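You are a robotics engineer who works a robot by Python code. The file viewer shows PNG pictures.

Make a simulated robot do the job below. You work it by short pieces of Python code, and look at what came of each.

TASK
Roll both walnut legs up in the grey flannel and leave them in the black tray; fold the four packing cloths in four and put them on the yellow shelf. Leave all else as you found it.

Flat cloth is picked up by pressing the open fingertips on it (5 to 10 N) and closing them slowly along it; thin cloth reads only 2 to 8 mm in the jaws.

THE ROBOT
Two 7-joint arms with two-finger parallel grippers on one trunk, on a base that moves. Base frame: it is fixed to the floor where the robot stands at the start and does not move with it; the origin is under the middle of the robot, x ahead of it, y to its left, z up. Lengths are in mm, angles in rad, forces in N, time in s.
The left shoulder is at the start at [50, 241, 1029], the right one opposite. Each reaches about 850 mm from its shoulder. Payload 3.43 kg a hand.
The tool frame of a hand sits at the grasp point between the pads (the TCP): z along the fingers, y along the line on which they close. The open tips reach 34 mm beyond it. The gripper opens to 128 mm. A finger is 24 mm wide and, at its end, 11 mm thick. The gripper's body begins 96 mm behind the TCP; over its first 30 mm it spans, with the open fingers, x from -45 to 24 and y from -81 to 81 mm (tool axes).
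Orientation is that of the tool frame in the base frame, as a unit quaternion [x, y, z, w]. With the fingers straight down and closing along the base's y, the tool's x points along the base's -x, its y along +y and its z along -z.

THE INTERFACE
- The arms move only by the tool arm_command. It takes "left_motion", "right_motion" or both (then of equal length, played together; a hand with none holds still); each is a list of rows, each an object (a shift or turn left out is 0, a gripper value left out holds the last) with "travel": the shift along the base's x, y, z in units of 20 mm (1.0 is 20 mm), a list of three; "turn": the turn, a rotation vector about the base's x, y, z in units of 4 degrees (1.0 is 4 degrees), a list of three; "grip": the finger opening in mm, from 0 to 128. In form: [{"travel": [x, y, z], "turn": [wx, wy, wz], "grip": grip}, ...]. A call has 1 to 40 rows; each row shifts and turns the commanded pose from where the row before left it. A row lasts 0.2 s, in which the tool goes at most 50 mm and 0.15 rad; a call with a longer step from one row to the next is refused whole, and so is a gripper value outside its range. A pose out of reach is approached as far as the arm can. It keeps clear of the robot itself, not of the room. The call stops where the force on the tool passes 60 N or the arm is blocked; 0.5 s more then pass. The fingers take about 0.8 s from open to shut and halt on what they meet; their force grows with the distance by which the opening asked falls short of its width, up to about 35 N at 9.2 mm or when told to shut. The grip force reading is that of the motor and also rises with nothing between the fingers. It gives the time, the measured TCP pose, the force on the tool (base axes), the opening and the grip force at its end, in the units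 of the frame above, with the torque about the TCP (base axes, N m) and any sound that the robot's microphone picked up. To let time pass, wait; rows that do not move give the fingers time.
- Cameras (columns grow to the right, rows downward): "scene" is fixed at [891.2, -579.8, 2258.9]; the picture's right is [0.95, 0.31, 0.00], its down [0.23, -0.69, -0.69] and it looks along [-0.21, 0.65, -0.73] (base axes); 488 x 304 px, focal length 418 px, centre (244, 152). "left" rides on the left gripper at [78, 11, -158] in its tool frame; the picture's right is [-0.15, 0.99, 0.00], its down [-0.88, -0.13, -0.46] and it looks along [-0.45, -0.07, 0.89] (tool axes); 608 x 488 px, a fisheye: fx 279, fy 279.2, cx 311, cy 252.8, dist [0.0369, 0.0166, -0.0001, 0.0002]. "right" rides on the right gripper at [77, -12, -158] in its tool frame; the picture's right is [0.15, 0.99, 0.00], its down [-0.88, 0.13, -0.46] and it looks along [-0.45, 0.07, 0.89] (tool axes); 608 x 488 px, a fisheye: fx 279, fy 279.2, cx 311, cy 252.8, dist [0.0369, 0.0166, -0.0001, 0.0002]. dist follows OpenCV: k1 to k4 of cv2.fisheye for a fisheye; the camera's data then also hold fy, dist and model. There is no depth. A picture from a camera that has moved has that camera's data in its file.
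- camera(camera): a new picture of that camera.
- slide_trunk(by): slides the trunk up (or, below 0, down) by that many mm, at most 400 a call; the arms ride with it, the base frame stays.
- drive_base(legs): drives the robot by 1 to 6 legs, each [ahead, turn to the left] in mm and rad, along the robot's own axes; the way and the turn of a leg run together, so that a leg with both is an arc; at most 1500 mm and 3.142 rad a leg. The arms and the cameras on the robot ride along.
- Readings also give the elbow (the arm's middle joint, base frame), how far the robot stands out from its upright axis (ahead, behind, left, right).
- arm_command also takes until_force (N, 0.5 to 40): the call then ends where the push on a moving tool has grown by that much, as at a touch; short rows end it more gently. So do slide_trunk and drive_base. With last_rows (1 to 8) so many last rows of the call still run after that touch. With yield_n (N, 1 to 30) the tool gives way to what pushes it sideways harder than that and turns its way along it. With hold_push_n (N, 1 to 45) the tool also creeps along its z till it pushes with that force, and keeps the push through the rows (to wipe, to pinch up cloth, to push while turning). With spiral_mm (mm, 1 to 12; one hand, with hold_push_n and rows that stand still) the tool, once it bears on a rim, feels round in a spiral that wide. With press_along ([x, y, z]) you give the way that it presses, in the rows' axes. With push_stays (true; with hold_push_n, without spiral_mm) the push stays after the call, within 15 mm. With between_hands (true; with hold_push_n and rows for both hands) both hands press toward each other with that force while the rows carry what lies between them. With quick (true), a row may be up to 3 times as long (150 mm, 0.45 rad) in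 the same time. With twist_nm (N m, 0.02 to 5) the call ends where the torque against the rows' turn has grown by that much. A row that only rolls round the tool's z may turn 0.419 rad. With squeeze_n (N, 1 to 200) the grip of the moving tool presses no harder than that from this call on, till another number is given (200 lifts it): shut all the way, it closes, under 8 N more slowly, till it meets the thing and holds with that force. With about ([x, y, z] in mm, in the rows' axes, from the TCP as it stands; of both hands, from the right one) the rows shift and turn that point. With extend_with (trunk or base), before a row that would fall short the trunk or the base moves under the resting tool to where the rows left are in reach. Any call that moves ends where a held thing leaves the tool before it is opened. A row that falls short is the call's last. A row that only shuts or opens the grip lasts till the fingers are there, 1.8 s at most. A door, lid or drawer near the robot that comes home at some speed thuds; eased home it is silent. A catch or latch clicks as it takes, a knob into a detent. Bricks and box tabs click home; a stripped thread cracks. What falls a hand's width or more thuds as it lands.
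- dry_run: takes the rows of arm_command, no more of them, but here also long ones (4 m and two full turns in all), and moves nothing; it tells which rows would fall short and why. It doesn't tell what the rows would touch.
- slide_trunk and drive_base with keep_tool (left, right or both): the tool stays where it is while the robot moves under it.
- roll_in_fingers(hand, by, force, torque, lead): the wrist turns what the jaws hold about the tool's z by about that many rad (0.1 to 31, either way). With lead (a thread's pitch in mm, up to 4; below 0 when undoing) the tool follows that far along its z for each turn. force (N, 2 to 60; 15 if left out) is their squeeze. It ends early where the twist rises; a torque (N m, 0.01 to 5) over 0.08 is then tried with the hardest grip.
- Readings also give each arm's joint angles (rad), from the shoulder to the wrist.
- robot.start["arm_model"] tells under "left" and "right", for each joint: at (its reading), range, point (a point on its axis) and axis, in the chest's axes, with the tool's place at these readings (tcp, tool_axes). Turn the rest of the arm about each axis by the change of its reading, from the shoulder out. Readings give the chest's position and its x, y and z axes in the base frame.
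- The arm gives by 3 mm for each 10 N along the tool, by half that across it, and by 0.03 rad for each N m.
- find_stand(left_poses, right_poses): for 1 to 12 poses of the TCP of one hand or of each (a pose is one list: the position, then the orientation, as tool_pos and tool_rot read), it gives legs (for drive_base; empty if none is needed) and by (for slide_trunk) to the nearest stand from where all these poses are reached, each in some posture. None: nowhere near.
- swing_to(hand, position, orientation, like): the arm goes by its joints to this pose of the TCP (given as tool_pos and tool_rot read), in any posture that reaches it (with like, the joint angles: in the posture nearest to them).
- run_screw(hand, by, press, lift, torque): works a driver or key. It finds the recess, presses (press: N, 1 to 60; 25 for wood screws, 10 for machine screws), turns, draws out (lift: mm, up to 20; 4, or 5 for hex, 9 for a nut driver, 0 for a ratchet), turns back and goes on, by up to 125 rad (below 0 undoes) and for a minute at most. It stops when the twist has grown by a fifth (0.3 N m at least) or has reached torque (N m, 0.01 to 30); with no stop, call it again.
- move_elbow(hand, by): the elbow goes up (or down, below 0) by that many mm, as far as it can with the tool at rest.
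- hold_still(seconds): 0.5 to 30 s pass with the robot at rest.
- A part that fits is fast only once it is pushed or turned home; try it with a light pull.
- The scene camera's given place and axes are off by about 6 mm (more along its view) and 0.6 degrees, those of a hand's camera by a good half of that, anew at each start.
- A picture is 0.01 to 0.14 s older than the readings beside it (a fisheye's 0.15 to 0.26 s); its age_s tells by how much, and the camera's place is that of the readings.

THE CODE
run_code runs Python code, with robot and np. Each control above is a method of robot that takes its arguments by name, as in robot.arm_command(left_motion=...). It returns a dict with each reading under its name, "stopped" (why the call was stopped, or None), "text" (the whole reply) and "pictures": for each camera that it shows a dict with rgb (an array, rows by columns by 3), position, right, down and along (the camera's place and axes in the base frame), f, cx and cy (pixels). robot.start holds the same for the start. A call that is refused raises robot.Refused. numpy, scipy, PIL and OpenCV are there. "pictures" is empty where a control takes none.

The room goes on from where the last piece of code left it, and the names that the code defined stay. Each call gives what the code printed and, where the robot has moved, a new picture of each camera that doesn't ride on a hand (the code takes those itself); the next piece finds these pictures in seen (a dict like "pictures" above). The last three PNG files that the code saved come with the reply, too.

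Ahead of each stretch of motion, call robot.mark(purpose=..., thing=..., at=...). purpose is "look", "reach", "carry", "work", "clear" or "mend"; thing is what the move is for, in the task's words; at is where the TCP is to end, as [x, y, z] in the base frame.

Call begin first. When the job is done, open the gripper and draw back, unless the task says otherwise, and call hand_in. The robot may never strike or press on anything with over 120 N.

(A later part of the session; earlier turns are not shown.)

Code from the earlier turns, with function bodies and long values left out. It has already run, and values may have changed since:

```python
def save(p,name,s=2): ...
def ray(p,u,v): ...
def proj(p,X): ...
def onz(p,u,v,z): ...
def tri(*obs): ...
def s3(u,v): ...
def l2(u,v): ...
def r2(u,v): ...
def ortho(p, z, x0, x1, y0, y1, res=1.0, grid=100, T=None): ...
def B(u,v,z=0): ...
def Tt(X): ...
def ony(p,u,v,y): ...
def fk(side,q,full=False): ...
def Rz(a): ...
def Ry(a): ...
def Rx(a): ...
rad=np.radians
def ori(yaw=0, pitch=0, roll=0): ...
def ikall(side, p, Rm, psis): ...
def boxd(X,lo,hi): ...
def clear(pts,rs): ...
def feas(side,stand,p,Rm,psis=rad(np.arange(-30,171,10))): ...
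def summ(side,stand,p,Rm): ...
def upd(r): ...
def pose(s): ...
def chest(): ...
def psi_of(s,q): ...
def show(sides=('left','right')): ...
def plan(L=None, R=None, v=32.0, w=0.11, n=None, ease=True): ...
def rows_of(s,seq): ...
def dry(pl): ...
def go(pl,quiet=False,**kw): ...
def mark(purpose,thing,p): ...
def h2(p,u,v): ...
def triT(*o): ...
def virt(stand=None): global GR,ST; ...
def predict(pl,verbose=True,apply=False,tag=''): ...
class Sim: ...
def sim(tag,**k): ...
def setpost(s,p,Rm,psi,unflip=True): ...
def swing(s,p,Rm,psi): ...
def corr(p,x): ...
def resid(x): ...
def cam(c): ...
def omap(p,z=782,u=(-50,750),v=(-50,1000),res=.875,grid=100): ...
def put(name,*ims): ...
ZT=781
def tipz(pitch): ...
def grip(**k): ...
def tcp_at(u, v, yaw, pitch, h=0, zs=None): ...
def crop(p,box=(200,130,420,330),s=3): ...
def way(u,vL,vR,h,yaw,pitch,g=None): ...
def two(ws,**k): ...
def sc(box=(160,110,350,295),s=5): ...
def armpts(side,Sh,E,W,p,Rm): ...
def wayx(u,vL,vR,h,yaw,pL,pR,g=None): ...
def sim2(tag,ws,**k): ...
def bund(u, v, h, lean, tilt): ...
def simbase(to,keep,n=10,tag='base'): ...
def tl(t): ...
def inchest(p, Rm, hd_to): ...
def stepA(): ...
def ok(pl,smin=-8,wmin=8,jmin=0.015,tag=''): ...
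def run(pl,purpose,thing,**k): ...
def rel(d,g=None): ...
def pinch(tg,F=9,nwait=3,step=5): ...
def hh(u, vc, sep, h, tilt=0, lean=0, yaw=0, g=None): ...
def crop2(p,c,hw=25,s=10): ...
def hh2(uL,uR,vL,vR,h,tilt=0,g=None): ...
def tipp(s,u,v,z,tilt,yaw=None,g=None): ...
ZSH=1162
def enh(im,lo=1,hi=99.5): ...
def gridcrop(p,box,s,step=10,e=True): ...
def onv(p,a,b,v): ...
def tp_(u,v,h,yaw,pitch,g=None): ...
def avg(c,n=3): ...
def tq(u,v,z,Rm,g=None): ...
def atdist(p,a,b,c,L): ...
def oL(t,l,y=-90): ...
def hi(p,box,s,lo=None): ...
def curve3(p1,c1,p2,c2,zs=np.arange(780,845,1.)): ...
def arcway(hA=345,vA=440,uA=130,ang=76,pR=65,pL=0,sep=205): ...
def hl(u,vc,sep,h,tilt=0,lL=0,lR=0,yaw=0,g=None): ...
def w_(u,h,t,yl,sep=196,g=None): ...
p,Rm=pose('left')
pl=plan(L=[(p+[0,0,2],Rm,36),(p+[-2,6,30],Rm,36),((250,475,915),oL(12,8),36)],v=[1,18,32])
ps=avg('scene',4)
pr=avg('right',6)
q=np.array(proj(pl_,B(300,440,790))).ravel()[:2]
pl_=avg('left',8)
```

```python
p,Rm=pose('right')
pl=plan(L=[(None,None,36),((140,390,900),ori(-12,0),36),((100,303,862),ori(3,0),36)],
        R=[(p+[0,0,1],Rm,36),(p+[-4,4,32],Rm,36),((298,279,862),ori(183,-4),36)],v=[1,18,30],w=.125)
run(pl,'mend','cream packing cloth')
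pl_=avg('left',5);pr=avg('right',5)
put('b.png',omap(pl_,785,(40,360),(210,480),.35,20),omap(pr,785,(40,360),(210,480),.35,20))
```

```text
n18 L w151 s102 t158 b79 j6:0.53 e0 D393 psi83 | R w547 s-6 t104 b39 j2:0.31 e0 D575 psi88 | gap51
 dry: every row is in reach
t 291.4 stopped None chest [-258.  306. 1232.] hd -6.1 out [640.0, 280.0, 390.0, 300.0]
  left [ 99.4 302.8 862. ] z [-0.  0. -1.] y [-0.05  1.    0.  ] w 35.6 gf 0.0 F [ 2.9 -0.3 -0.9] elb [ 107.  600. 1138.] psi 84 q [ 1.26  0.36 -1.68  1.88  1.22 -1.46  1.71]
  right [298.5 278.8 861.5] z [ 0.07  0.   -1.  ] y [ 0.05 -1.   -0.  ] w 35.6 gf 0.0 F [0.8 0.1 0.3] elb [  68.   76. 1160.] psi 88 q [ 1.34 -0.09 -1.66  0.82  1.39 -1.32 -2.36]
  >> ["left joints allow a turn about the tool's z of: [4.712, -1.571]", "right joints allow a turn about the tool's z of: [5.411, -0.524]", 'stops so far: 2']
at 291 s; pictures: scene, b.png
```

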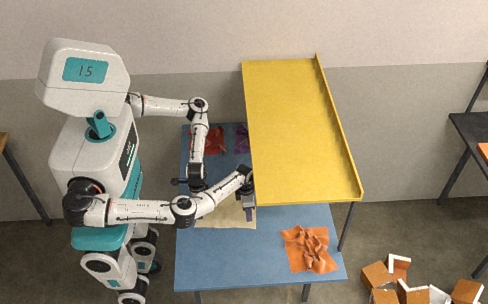

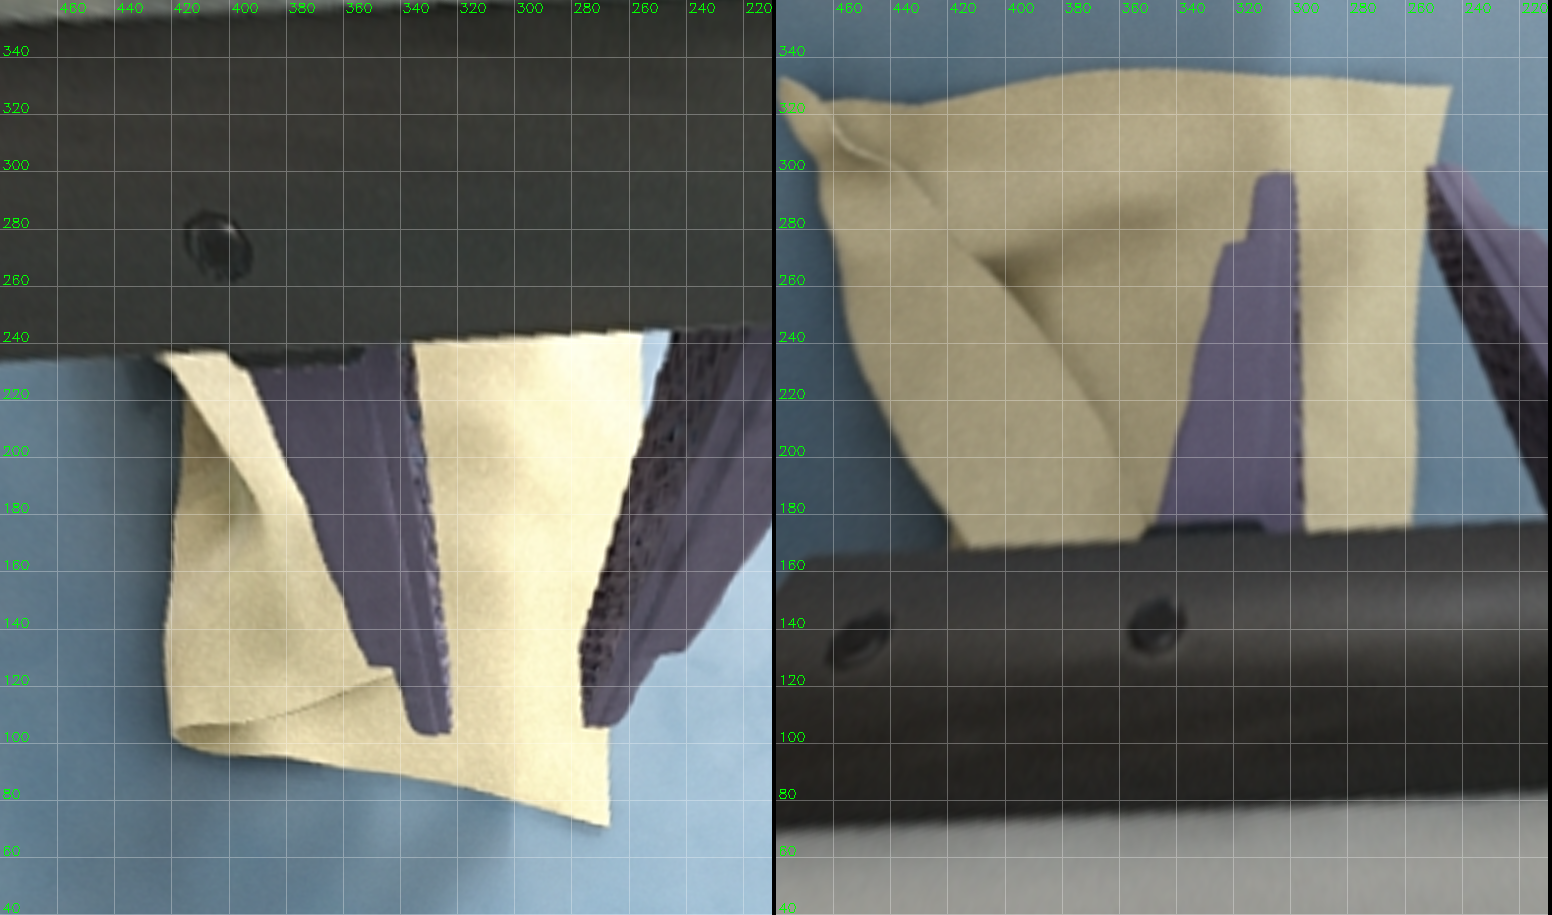

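```python
run(plan(L=[((99,296,823),ori(3,0),36)],R=[((312,279,823),ori(183,-3),36)],v=20),'mend','cream packing cloth',quiet=True)
pinch({'left':(99,296,816),'right':(312,279,816)})
pl_=cam('left');pr=cam('right')
put('a.png',crop(pl_,(220,130,420,300),4),crop(pr,(220,130,420,300),4))
```

```text
n4 L w246 s129 t119 b79 j6:0.56 e0 D411 psi83 | R w547 s-1 t118 b17 j2:0.17 e0 D602 psi86 | gap40
 dry: every row is in reach
t 300.4 stopped None chest [-260.  306. 1232.] hd -6.1 out [660.0, 280.0, 380.0, 300.0]
  left [ 99.3 295.6 815.7] z [ 0.   -0.01 -1.  ] y [-0.05  1.   -0.01] w 2.5 gf 35.1 F [-1.8 -0.4 10.6] elb [  99.  591. 1112.] psi 82 q [ 1.17  0.33 -1.72  1.78  1.13 -1.39  1.68]
  right [311.9 280.2 815.9] z [ 0.05 -0.   -1.  ] y [ 0.06 -1.    0.  ] w 3.2 gf 3.9 F [-0.9 -2.2  8.7] elb [  50.  139. 1137.] psi 84 q [ 1.24 -0.29 -1.63  0.36  1.39 -1.25 -2.61]
  >> ["left joints allow a turn about the tool's z of: [4.712, -2.094]", "right joints allow a turn about the tool's z of: [5.585, -0.349]", 'stops so far: 2']
at 300 s; pictures: scene, a.png
```

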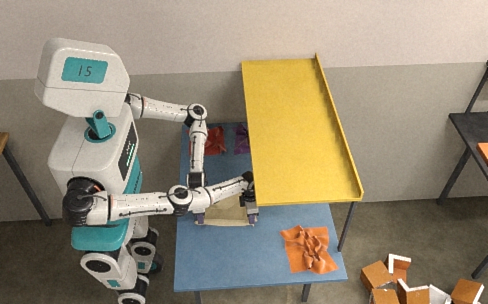

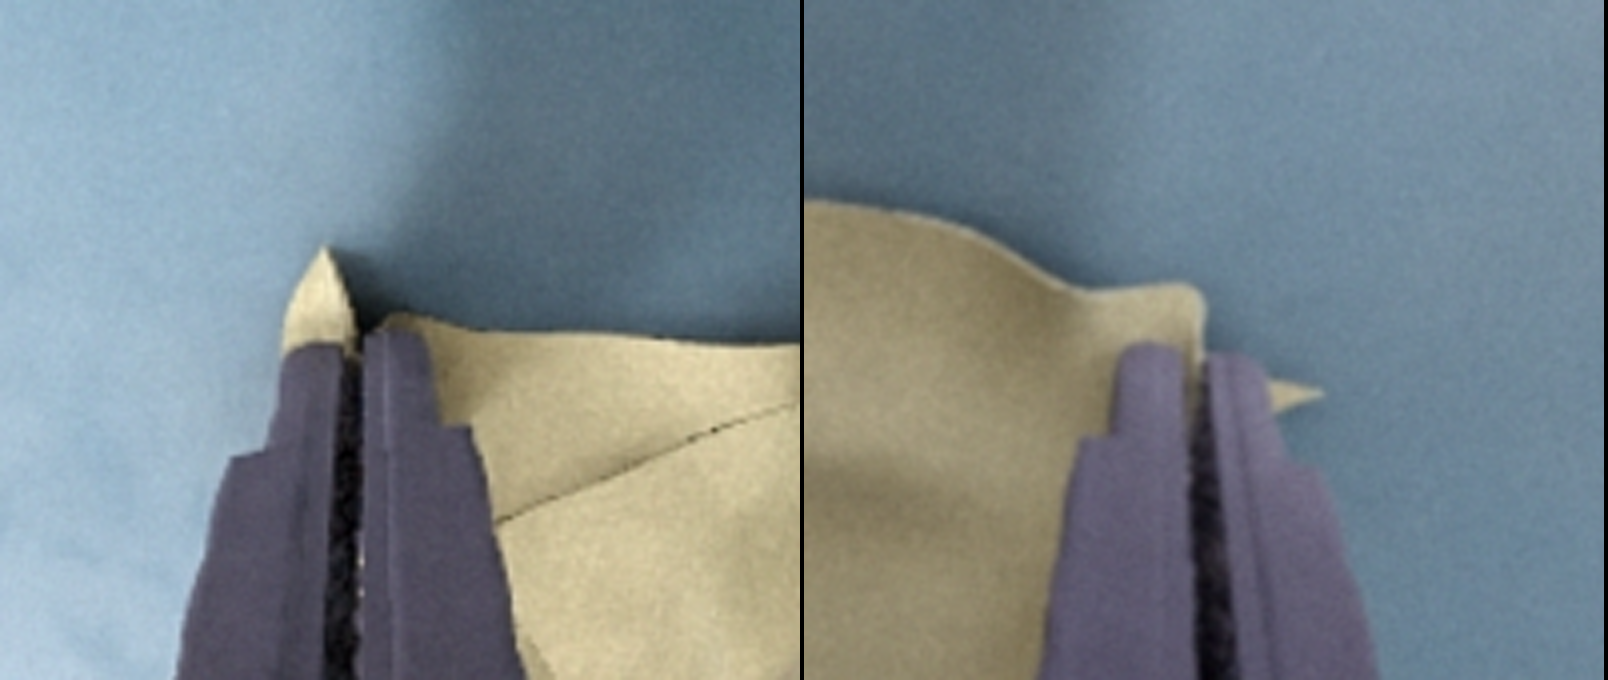

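```python
pL,RL=pose('left');pR,RR=pose('right')
ws=[((pL+[0,0,3],RL,0),(pR+[0,0,3],RR,0)),((pL+[-1,0,11],RL,0),(pR+[-1,0,11],RR,0)),
    hl(190,292,213,32,0,0,0,86),hl(158,310,213,100,0,2,2,60),hl(136,335,213,190,0,4,4,30),hl(120,350,214,258,0,5,5,0)]
pl=two(ws,v=[3,7,18,32,34,30],w=.12)
run(pl,'mend','cream packing cloth')
upd(robot.hold_still(seconds=0.6))
pr=avg('right',4);ps=avg('scene',4);pl_=avg('left',4)
put('a.png',gridcrop(ps,(170,125,245,245),8))
put('b.png',crop(pl_,(200,100,420,330),3),crop(pr,(200,100,420,330),3))
```

```text
n18 L w81 s97 t112 b41 j4:0.17 e0 D414 psi87 | R w541 s-17 t112 b8 j2:0.11 e0 D607 psi82 | gap31
  NOT RUN
Traceback (most recent call last):
  File "code129", line 5, in <module>
    run(pl,'mend','cream packing cloth')
    ~~~^^^^^^^^^^^^^^^^^^^^^^^^^^^^^^^^^
  File "code56", line 13, in run
    if not ok(pl,**kw):raise SystemExit('plan refused')
                       ^^^^^^^^^^^^^^^^^^^^^^^^^^^^^^^^
SystemExit: plan refused
at 300 s; pictures: none, as the robot has not moved
```

```python
ws=[((pL+[0,0,3],RL,0),(pR+[-1,0,3],RR,0)),((pL+[-3,0,10],RL,0),(pR+[-4,0,10],RR,0)),
    hl(178,292,212,24,0,0,-3,80),hl(146,310,213,75,0,0,-3,54),hl(130,335,213,175,0,4,4,26),hl(120,350,214,258,0,5,5,0)]
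pl=two(ws,v=[3,7,20,32,34,30],w=.12)
run(pl,'mend','cream packing cloth')
upd(robot.hold_still(seconds=0.6))
pr=avg('right',4);ps=avg('scene',4);pl_=avg('left',4)
put('a.png',gridcrop(ps,(170,125,245,245),8))
put('b.png',crop(pl_,(200,100,420,330),3),crop(pr,(200,100,420,330),3))
```

```text
n18 L w81 s97 t112 b43 j4:0.18 e0 D414 psi88 | R w545 s20 t112 b9 j2:0.12 e0 D607 psi81 | gap31
 dry: every row is in reach
t 304.5 stopped None chest [-258.  306. 1232.] hd -6.1 out [450.0, 280.0, 550.0, 400.0]
  left [ 119.6  460.6 1068.7] z [ 0.01 -0.09 -1.  ] y [1.   0.   0.01] w 2.5 gf 35.3 F [ 0.8 -1.1 -1.8] elb [  29.  765. 1263.] psi 88 q [ 1.72  0.98 -1.48  2.19  1.78 -1.61 -0.23]
  right [ 120.3  239.3 1069.3] z [ 0.01  0.09 -1.  ] y [-1.    0.   -0.01] w 2.9 gf 4.1 F [ 1.1  0.9 -2.1] elb [  50.  -65. 1235.] psi 81 q [ 1.56  0.37 -1.33  1.88  1.64 -1.72 -0.16]
  >> ["left joints allow a turn about the tool's z of: [2.793, -3.316]", "right joints allow a turn about the tool's z of: [3.142, -2.793]", 'stops so far: 2']
at 305 s; pictures: scene, a.png, b.png
```

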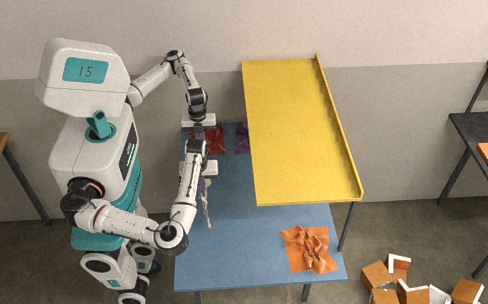

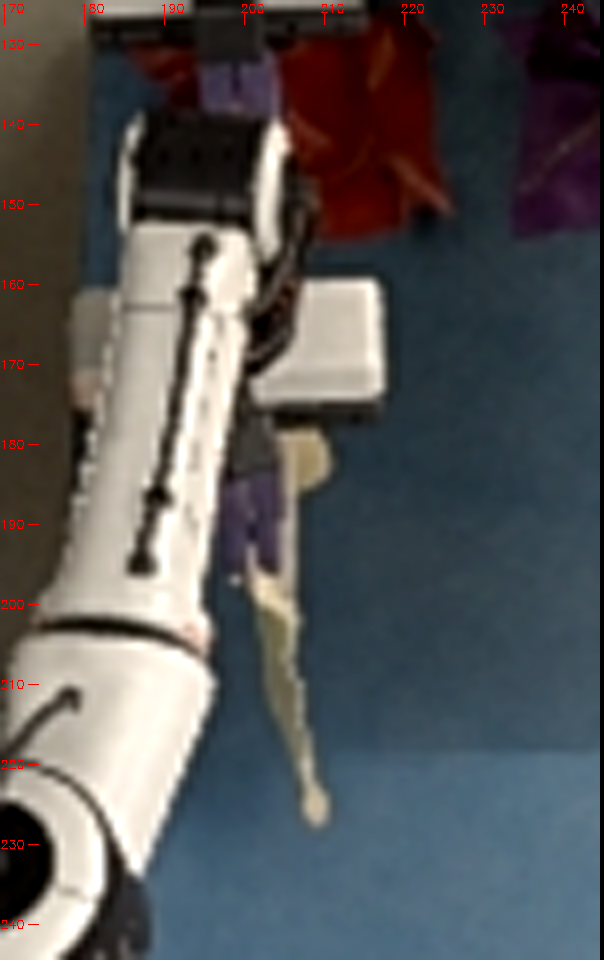

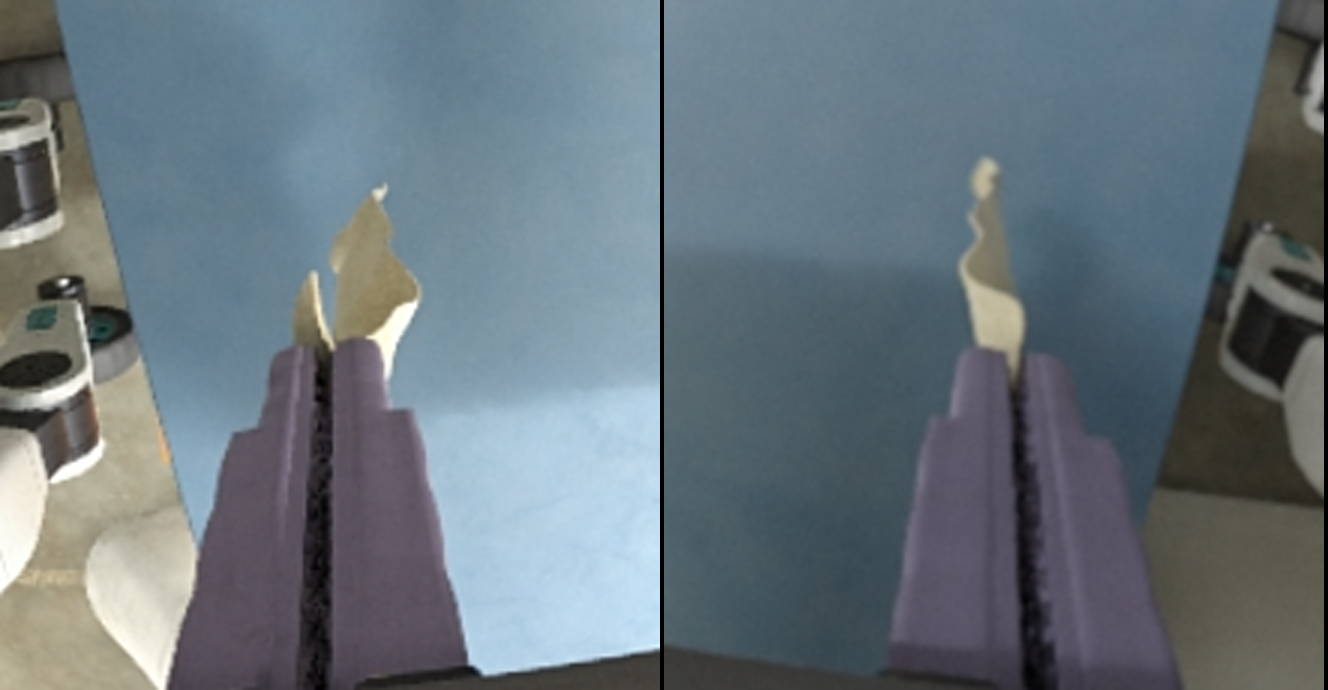

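```python
put('a.png',gridcrop(avg('right',8),(285,140,335,225),10),gridcrop(avg('left',8),(290,150,350,225),10))
HS=ZSH-ZT
def shelfway(vs,sep=96,lean=12,u1=468,tilt=54,yaw=0,uf=235):
    return [hl(uf-30,vs,sep,HS-10,30,lean,lean,yaw),hl(uf,vs,sep,HS+128,44,lean,lean,yaw),hl(u1-100,vs,sep,HS+138,tilt,lean,lean,yaw),hl(u1,vs,sep,HS+118,tilt+4,lean,lean,yaw)]
def shelflay(vs,sep=96,lean=12,u1=468,tilt=54,yaw=0):
    c,s=np.cos(rad(yaw)),np.sin(rad(yaw))
    return [hl(u1-d*c,vs-d*s,sep,HS+h,tilt+4,lean,lean,yaw) for d,h in((8,102),(60,58),(108,24),(120,19))]
for sg in(1,-1):
  with Sim():
    print('--- strip laid at',45*sg)
    predict(two([hl(110,350,214,215,0,5,5),hl(200,350,214,125,5,5,5),hl(290,350,214,35,15,5,5),hl(322,350,214,12,18,5,5)]),apply=True,tag='flat')
    predict(two([hl(300,350,216,45,12,0,0),hl(215,350,218,45,0,0,0),hl(215,350,218,3,0,0,0)]),apply=True,tag='to mid')
    y=45*sg;c,s=np.cos(rad(y)),np.sin(rad(y))
    predict(two([hl(200,350,218,40,0,0,0,y*.2),hl(150,350-10*sg,218,128,0,0,0,y*.7),hl(130,350-30*sg,218,112,0,0,0,y),hl(130+115*c,350-30*sg+115*s,218,12,5,0,0,y)]),apply=True,tag='fold1')
    cu,cv=130+60*c,350-30*sg+60*s
    predict(two([hl(130+115*c,350-30*sg+115*s,218,50,0,0,0,y),hl(cu,cv,170,70,0,6,6,0),hl(cu,cv,96,45,0,12,12,-y),hl(cu,cv,96,3,0,12,12,-y)]),apply=True,tag='to mid2')
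    for vs in(190,340,490):
      with Sim():
        predict(two([hl(cu,cv,96,60,0,12,12,-y),hl(170,(cv+vs)/2,96,200,12,12,12,-y*.4)]+shelfway(vs),v=36),apply=True,tag='carry%d'%vs)
        predict(two(shelflay(vs),v=22),apply=True,tag='lay')
```

```text
--- strip laid at 45
 flat     n12 L w76 s52 t99 b111 j4:0.27 e0 D464 psi96 | R w638 s52 t99 b70 j6:0.31 e0 D531 psi84 | gap146
 to mid   n7 L w134 s25 t114 b132 j6:0.71 e0 D461 psi96 | R w621 s25 t114 b66 j2:0.53 e0 D530 psi82 | gap113
 fold1    n14 L w109 s71 t118 b58 j4:0.21 e0 D431 psi95 | R w519 s21 t118 b21 j2:0.21 e0 D588 psi81 | gap113
 to mid2  n19 L w91 s24 t113 b121 j4:0.45 e0 D478 psi95 | R w510 s-15 t113 b9 j2:0.10 e0 D599 psi72 | gap65
 carry190 n24 L w144 s18 t129 b72 j6:0.40 e0 D528 psi98 | R w527 s99 t129 b67 j6:0.35 e0 D514 psi72 | gap63
 lay      n9 L w251 s65 t395 b74 j2:0.61 e0 D521 psi103 | R w758 s65 t395 b108 j4:0.54 e0 D507 psi77 | gap67
 carry340 n23 L w93 s18 t130 b123 j4:0.30 e0 D476 psi88 | R w527 s99 t130 b61 j6:0.30 e0 D543 psi80 | gap63
 lay      n9 L w111 s65 t395 b125 j4:0.40 e0 D469 psi92 | R w608 s65 t395 b64 j2:0.50 e0 D536 psi84 | gap67
 carry490 n23 L w15 s19 t130 b123 j4:0.27 e0 D472 psi78 | R w457 s99 t130 b-4 j2:0.05 e17 D608 psi94 | gap63
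 lay      n9 L w22 s65 t395 b156 j4:0.36 e0 D465 psi83 | R w458 s65 t395 b-6 j2:0.02 e0 D597 psi111 | gap67
--- strip laid at -45
 flat     n12 L w76 s52 t99 b111 j4:0.27 e0 D464 psi96 | R w638 s52 t99 b70 j6:0.31 e0 D531 psi84 | gap146
 to mid   n7 L w134 s25 t114 b132 j6:0.71 e0 D461 psi96 | R w621 s25 t114 b66 j2:0.53 e0 D530 psi82 | gap113
 fold1    n14 L w125 s21 t118 b105 j6:0.56 e0 D507 psi94 | R w531 s71 t118 b63 j6:0.32 e0 D503 psi81 | gap113
 to mid2  n19 L w117 s-16 t113 b100 j4:0.43 e0 D516 psi87 | R w552 s24 t113 b50 j2:0.43 e0 D553 psi81 | gap65
 carry190 n24 L w140 s99 t129 b73 j6:0.31 e0 D528 psi92 | R w552 s17 t129 b53 j6:0.40 e0 D547 psi76 | gap63
 lay      n9 L w251 s65 t395 b75 j6:0.60 e0 D521 psi97 | R w758 s65 t395 b109 j4:0.54 e0 D507 psi80 | gap67
 carry340 n23 L w113 s99 t130 b108 j4:0.23 e0 D476 psi84 | R w552 s18 t130 b53 j6:0.36 e0 D547 psi85 | gap64
 lay      n9 L w112 s65 t395 b125 j4:0.40 e0 D469 psi88 | R w608 s65 t395 b64 j2:0.51 e0 D536 psi89 | gap67
 carry490 n24 L w16 s99 t129 b113 j4:0.14 e0 D470 psi75 | R w458 s18 t129 b-3 j2:0.06 e18 D608 psi94 | gap63
 lay      n10 L w22 s65 t395 b156 j4:0.36 e0 D466 psi82 | R w458 s65 t395 b-6 j2:0.03 e2 D597 psi112 | gap67
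at 306 s; pictures: a.png
```

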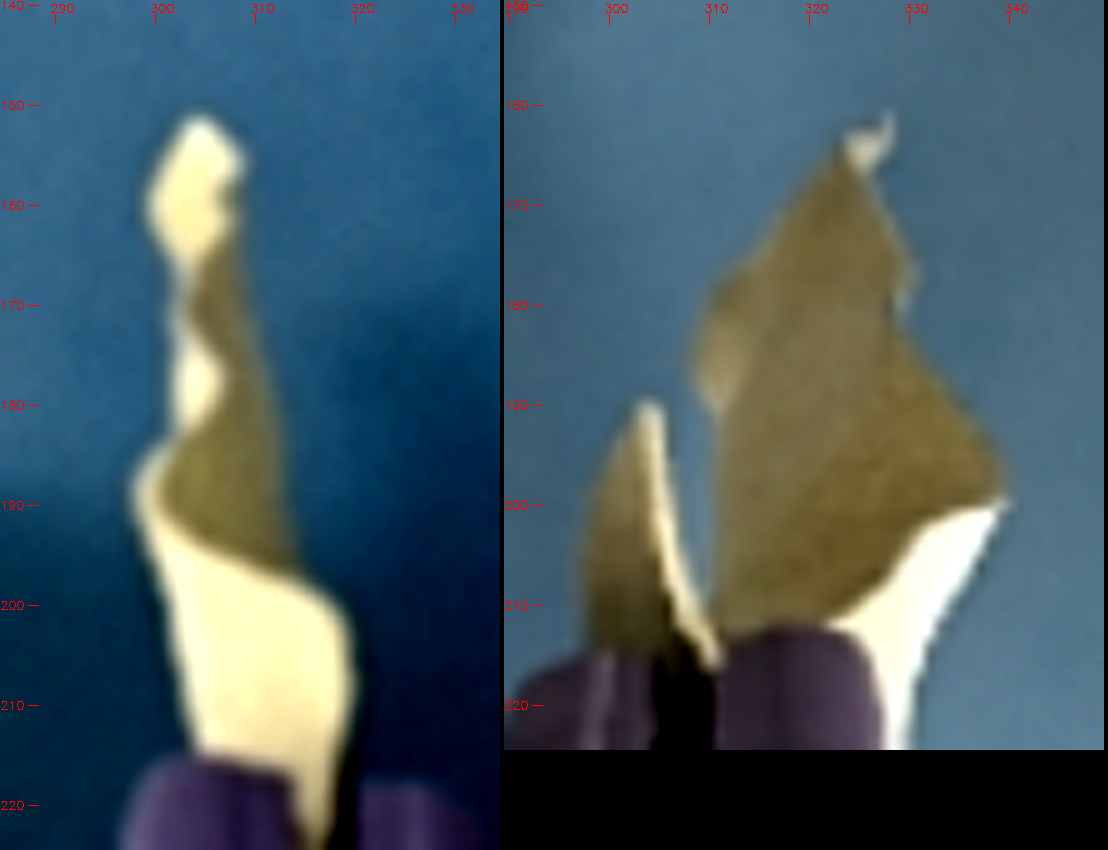

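```python
ws=[hl(215,345,214,250,26,5,5),hl(286,340,214,222,42,5,5),hl(272,340,214,192,38,5,5),hl(190,340,214,112,22,4,4),hl(105,340,214,32,6,3,3),hl(72,340,214,8,0,2,2)]
pl=two(ws,v=[32,28,18,30,30,16])
run(pl,'work','cream packing cloth')
ps=avg('scene',4)
put('a.png',gridcrop(ps,(170,150,275,250),9))
```

```text
n20 L w77 s39 t119 b69 j4:0.23 e0 D319 psi94 | R w639 s39 t119 b81 j6:0.31 e0 D390 psi82 | gap129
 dry: every row is in reach
t 310.8 stopped None chest [-258.  306. 1232.] hd -6.1 out [400.0, 280.0, 530.0, 400.0]
  left [ 72.2 448.3 823. ] z [-0.   -0.04 -1.  ] y [ 1.  0. -0.] w 2.2 gf 35.9 F [ 1.6 -0.5 -1.2] elb [  41.  740. 1156.] psi 94 q [ 1.24  0.86 -1.85  2.17  1.07 -1.24 -0.05]
  right [ 71.4 231.9 823. ] z [ 0.    0.04 -1.  ] y [-1. -0. -0.] w 2.9 gf 3.4 F [ 1.6 -0.  -0.4] elb [  20.  -69. 1110.] psi 81 q [ 1.15  0.4  -1.7   1.91  1.1  -1.39 -0.11]
  >> ["left joints allow a turn about the tool's z of: [3.142, -3.84]", "right joints allow a turn about the tool's z of: [3.665, -2.967]", 'stops so far: 2']
at 311 s; pictures: scene, a.png
```

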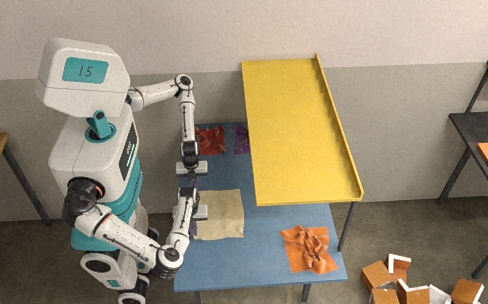

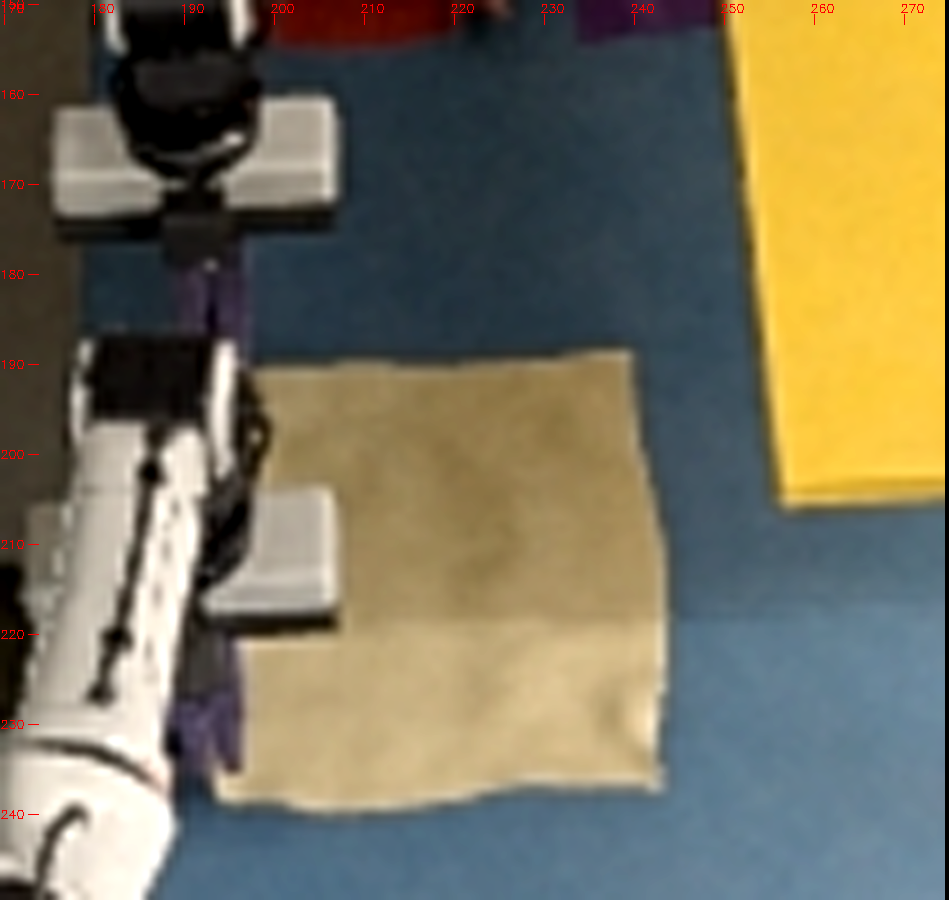

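```python
ws=[hl(72,340,214,9,0,2,2,0,36),hl(76,340,216,40,0,1,1,0,36),hl(155,340,226,75,0,0,0,0,36)]
run(two(ws,v=[.3,18,30]),'reach','cream packing cloth')
pl_=avg('left',5);pr=avg('right',5);ps=avg('scene',4)
put('b.png',omap(pl_,784,(0,320),(340,500),.3,20),omap(pr,784,(0,320),(180,340),.3,20))
```

```text
n11 L w104 s98 t119 b69 j4:0.29 e0 D365 psi94 | R w635 s98 t119 b80 j6:0.51 e0 D436 psi83 | gap120
 dry: every row is in reach
t 313.9 stopped None chest [-258.  306. 1232.] hd -6.1 out [490.0, 280.0, 520.0, 380.0]
  left [155.6 452.9 890.3] z [-0.  0. -1.] y [ 1.  0. -0.] w 36.4 gf 0.1 F [ 0.7 -0.3 -0.1] elb [  60.  729. 1194.] psi 94 q [ 1.41  0.82 -1.74  1.99  1.36 -1.36 -0.27]
  right [154.6 227.4 889.8] z [-0.  0. -1.] y [-1.    0.01  0.  ] w 36.0 gf 0.0 F [-0.6  0.2  0.6] elb [  45.  -52. 1153.] psi 83 q [ 1.31  0.33 -1.59  1.68  1.31 -1.5  -0.3 ]
  >> ["left joints allow a turn about the tool's z of: [2.618, -3.316]", "right joints allow a turn about the tool's z of: [3.491, -2.618]", 'stops so far: 2']
at 314 s; pictures: scene, b.png
```

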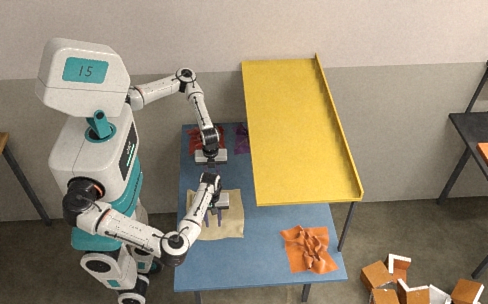

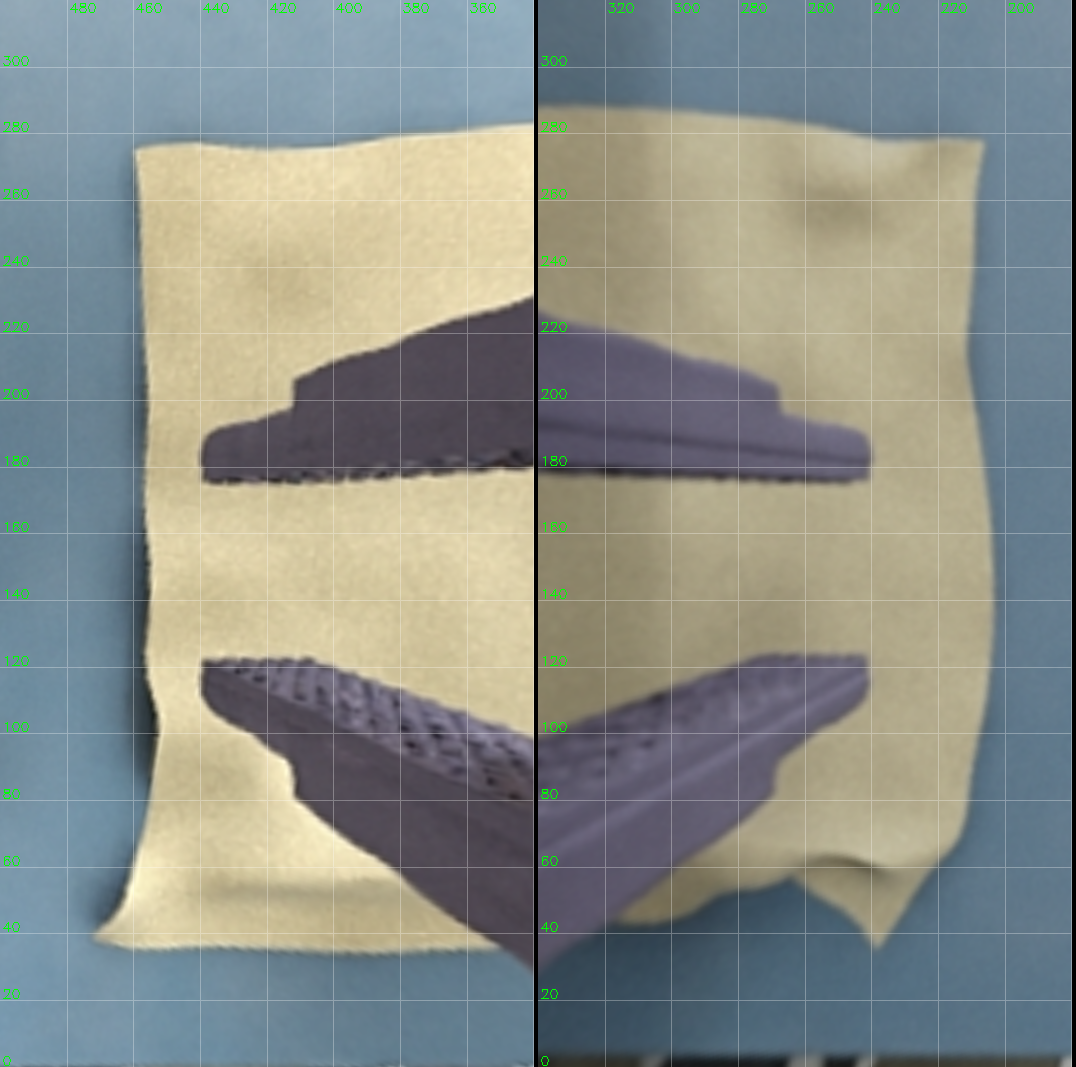

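```python
run(plan(L=[((152,439,823),ori(-90,0),38)],R=[((152,222,823),ori(90,0),38)],v=24),'reach','cream packing cloth',quiet=True)
pinch({'left':(152,439,816),'right':(152,222,816)})
pl_=cam('left');pr=cam('right')
put('a.png',crop(pl_,(180,130,460,300),3),crop(pr,(180,130,460,300),3))
```

```text
n5 L w118 s98 t119 b136 j4:0.54 e0 D391 psi95 | R w637 s100 t119 b88 j6:0.53 e0 D453 psi84 | gap113
 dry: every row is in reach
t 323.9 stopped None chest [-260.  306. 1232.] hd -6.1 out [480.0, 280.0, 500.0, 380.0]
  left [152.2 438.1 815.6] z [ 0.01  0.   -1.  ] y [ 1.   -0.    0.01] w 2.5 gf 34.6 F [-1.4  0.9 10.4] elb [  67.  707. 1154.] psi 94 q [ 1.26  0.73 -1.79  1.87  1.2  -1.25 -0.24]
  right [151.8 222.6 815.7] z [ 0.   -0.01 -1.  ] y [-1. -0. -0.] w 4.0 gf 4.8 F [ 0.1 -0.6  6.7] elb [  35.  -44. 1116.] psi 83 q [ 1.18  0.31 -1.66  1.58  1.18 -1.38 -0.35]
  >> ["left joints allow a turn about the tool's z of: [2.793, -4.014]", "right joints allow a turn about the tool's z of: [4.189, -2.618]", 'stops so far: 2']
at 324 s; pictures: scene, a.png
```

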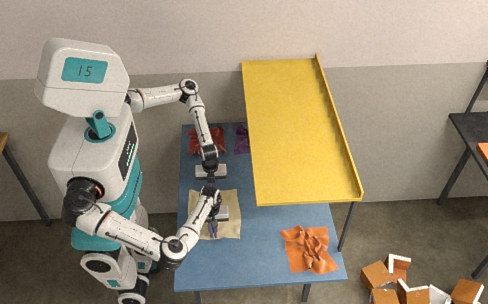

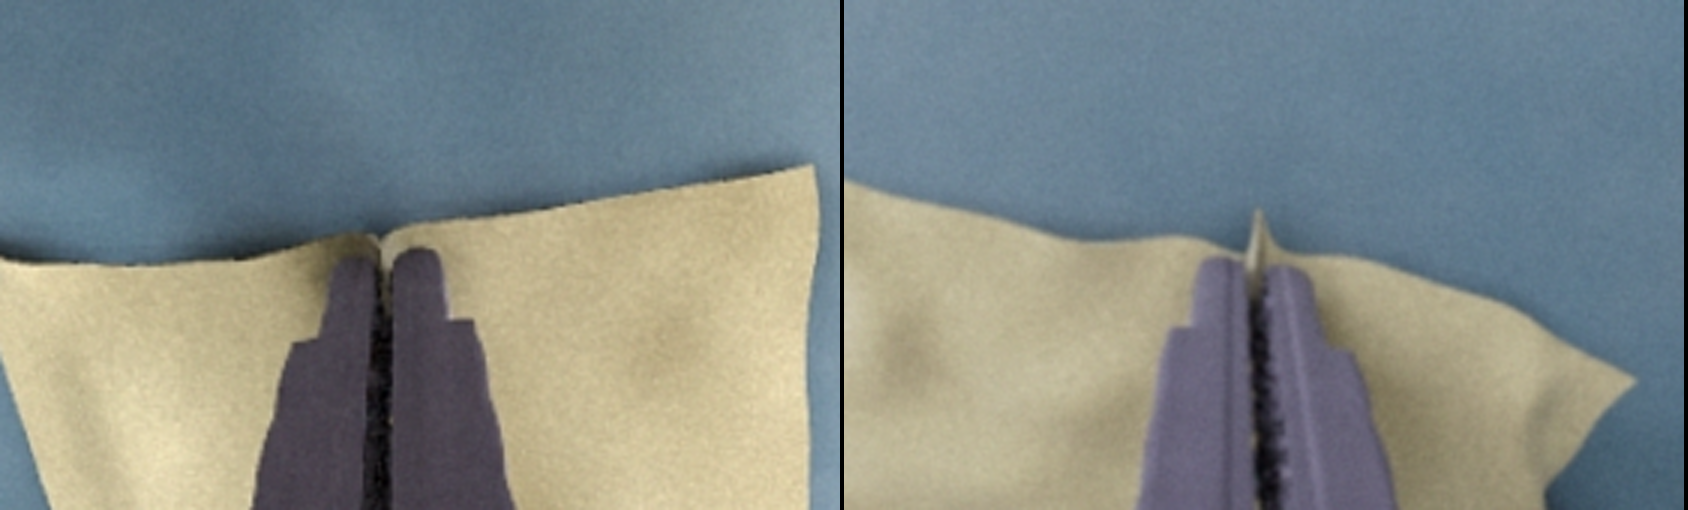

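```python
def lay(u,v,sep,yaw,steps,lean=0,g=None):
    c,s=np.cos(rad(yaw)),np.sin(rad(yaw))
    return [hl(u-d*c,v-d*s,sep,h,t,lean,lean,yaw,g) for d,h,t in steps]
def lift0(d=(3,11)):
    pL,RL=pose('left');pR,RR=pose('right')
    return [((pL+[0,0,z],RL,0),(pR+[0,0,z],RR,0)) for z in d]
ws=lift0()+[hl(155,328,216,70,2,0,0,-4),hl(178,305,217,136,14,0,0,-25)]+lay(210,268,217,-45,[(0,124,26),(6,98,30),(55,52,34),(100,19,38),(116,13,38)])
pl=two(ws,v=[3,7,26,28,22,14,22,20,10],w=.11)
run(pl,'work','cream packing cloth')
pl_=avg('left',4);pr=avg('right',4);ps=avg('scene',4)
put('a.png',gridcrop(ps,(170,170,275,260),9))
put('b.png',omap(pl_,787,(0,340),(130,500),.45,40),omap(pr,787,(0,340),(130,500),.45,40))
```

```text
n24 L w56 s26 t59 b132 j4:0.47 e0 D412 psi99 | R w472 s115 t66 b-34 j6:0.02 e0 D457 psi77 | gap109
 dry: every row is in reach
t 329.0 stopped None chest [-258.  306. 1232.] hd -6.1 out [460.0, 280.0, 570.0, 300.0]
  left [189.3 442.7 816.7] z [ 0.43 -0.44 -0.79] y [ 0.56 -0.56  0.61] w 2.5 gf 34.9 F [ 1.9 -0.9 -1.5] elb [ -21.  790. 1141.] psi 99 q [ 1.    1.08 -1.73  2.04  0.5  -0.57 -0.8 ]
  right [ 37.1 287.1 816.5] z [ 0.43 -0.43 -0.79] y [-0.56  0.56 -0.61] w 2.5 gf 35.2 F [-0.4 -0.7  0.5] elb [  45.  132. 1116.] psi 90 q [ 1.2  -0.27 -2.11  1.7   0.93 -1.84  1.26]
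  >> ["left joints allow a turn about the tool's z of: [3.142, -5.236]", "right joints allow a turn about the tool's z of: [1.92, 0.0]", 'stops so far: 2']
at 329 s; pictures: scene, a.png, b.png
```

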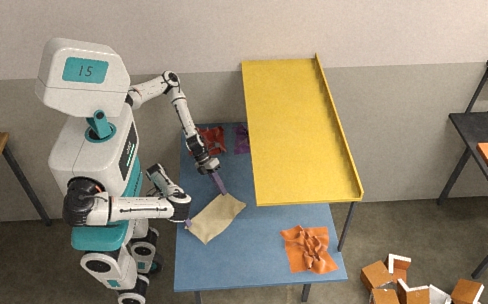

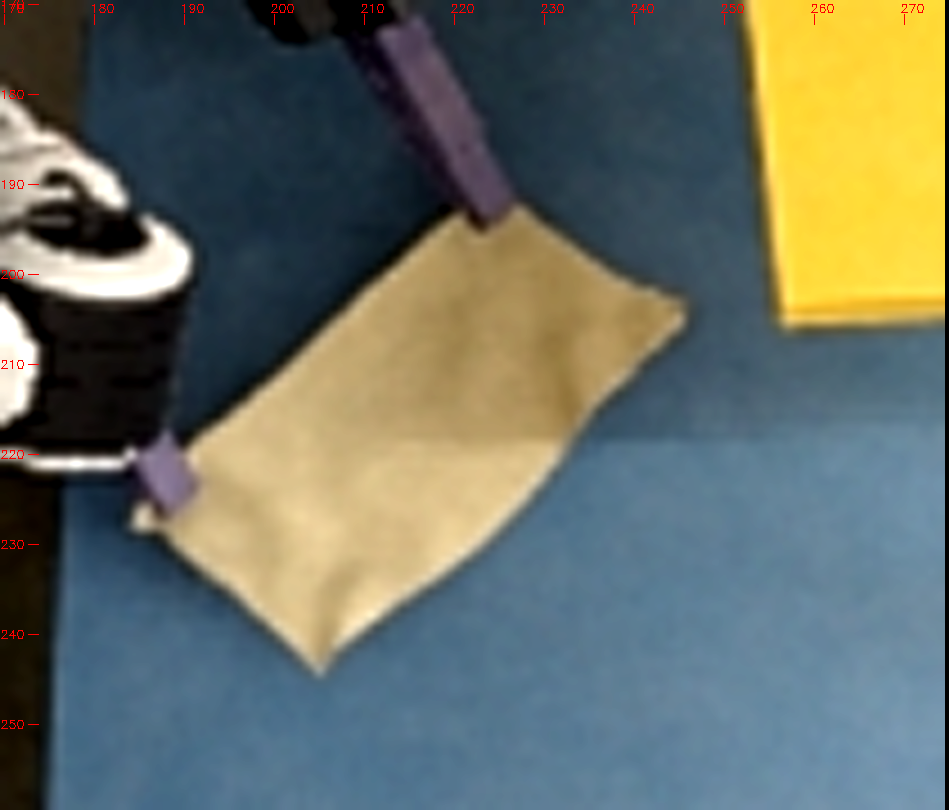

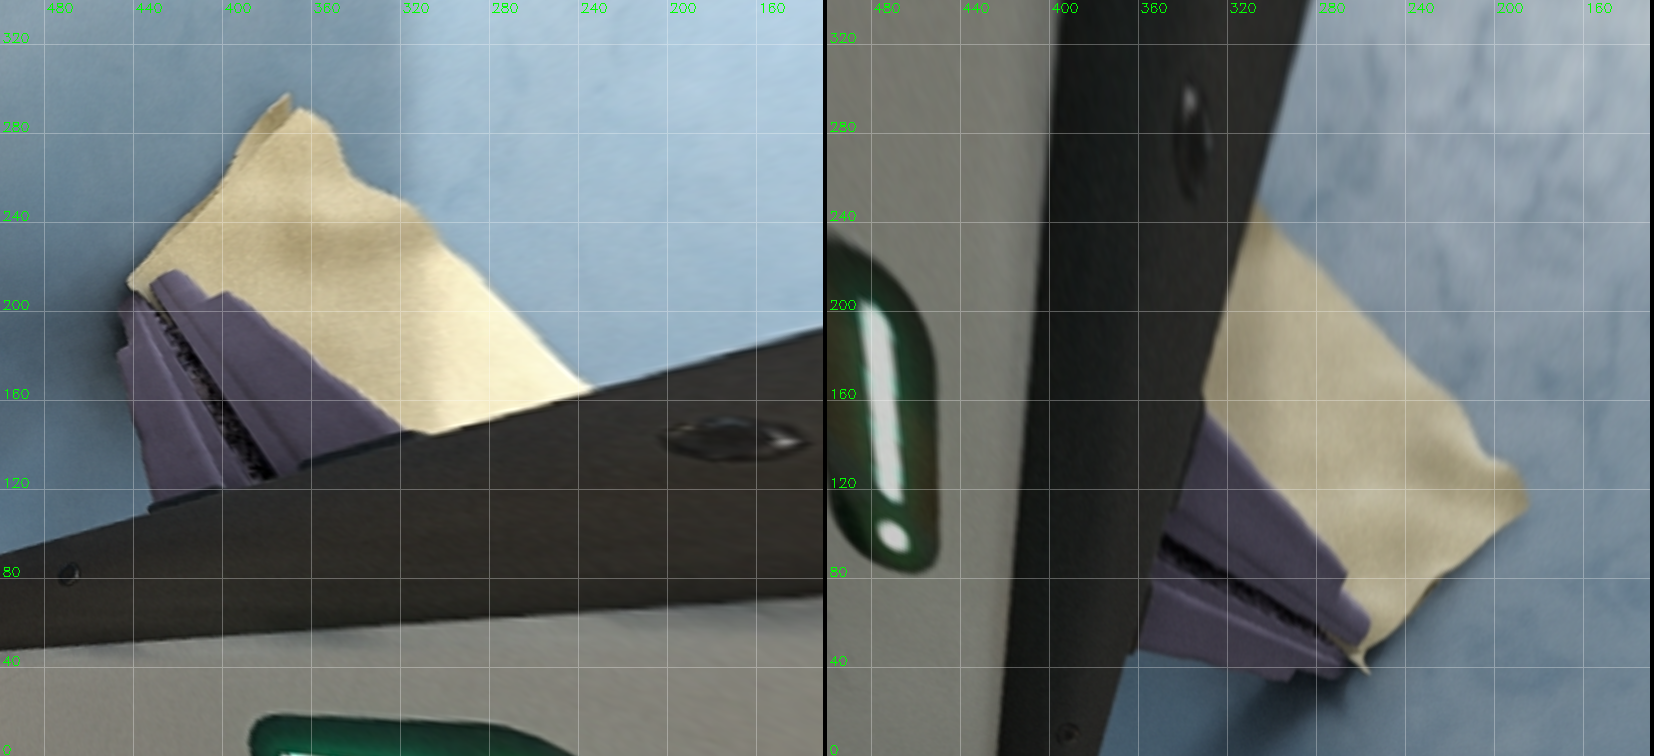

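```python
def ok(pl,smin=-8,wmin=8,jmin=0.015,tag='',bmin=-12):
    import io,contextlib,re
    f=io.StringIO()
    with contextlib.redirect_stdout(f):predict(pl,tag=tag)
    t=f.getvalue();print(t,end='')
    w=min(map(int,re.findall(r' w(-?\d+)',t)));s=min(map(int,re.findall(r' s(-?\d+)',t)));e=max(map(int,re.findall(r' e(\d+)',t)));g=int(re.findall(r'gap(-?\d+)',t)[0]);tb=min(map(int,re.findall(r' t(-?\d+)',t)));b=min(map(int,re.findall(r' b(-?\d+)',t)))
    if b<bmin:print('  (close to the body)')
    good=w>=wmin and s>=smin and e<=3 and g>5 and tb>5 and dry(pl)
    if not good:print('  NOT RUN')
    return good
ws=lay(210,268,217,-45,[(116,15,38),(121,46,28)],g=22)+[hl(150,335,175,80,8,5,5,-15,40),hl(165,316,104,72,0,12,12,46,40)]
run(two(ws,v=[.6,16,28,28],w=.12),'reach','cream packing cloth')
pl_=avg('left',5);pr=avg('right',5)
put('b.png',omap(pl_,788,(10,320),(160,480),.4,20),omap(pr,788,(10,320),(160,480),.4,20))
```

```text
n29 L w55 s111 t56 b96 j4:0.38 e0 D355 psi81 | R w472 s13 t63 b-35 j2:0.12 e0 D523 psi93 | gap75
  (close to the body)
 dry: every row is in reach
t 335.7 stopped None chest [-258.  306. 1232.] hd -6.1 out [580.0, 280.0, 480.0, 330.0]
  left [122.5 356.8 885.7] z [ 0.15 -0.14 -0.98] y [0.69 0.72 0.  ] w 40.3 gf 0.1 F [ 1.9 -0.6  1.2] elb [  70.  690. 1134.] psi 81 q [ 1.18  0.66 -1.56  2.13  1.03 -1.4   0.82]
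  right [206.8 275.5 886.1] z [-0.14  0.15 -0.98] y [-0.7  -0.72 -0.01] w 40.3 gf 0.1 F [ 1.  -1.  -0.5] elb [  67.    4. 1181.] psi 93 q [ 1.41  0.14 -1.72  1.23  1.69 -1.32 -1.41]
  >> ["left joints allow a turn about the tool's z of: [4.189, -2.793]", "right joints allow a turn about the tool's z of: [4.712, -1.571]", 'stops so far: 2']
at 336 s; pictures: scene, b.png
```

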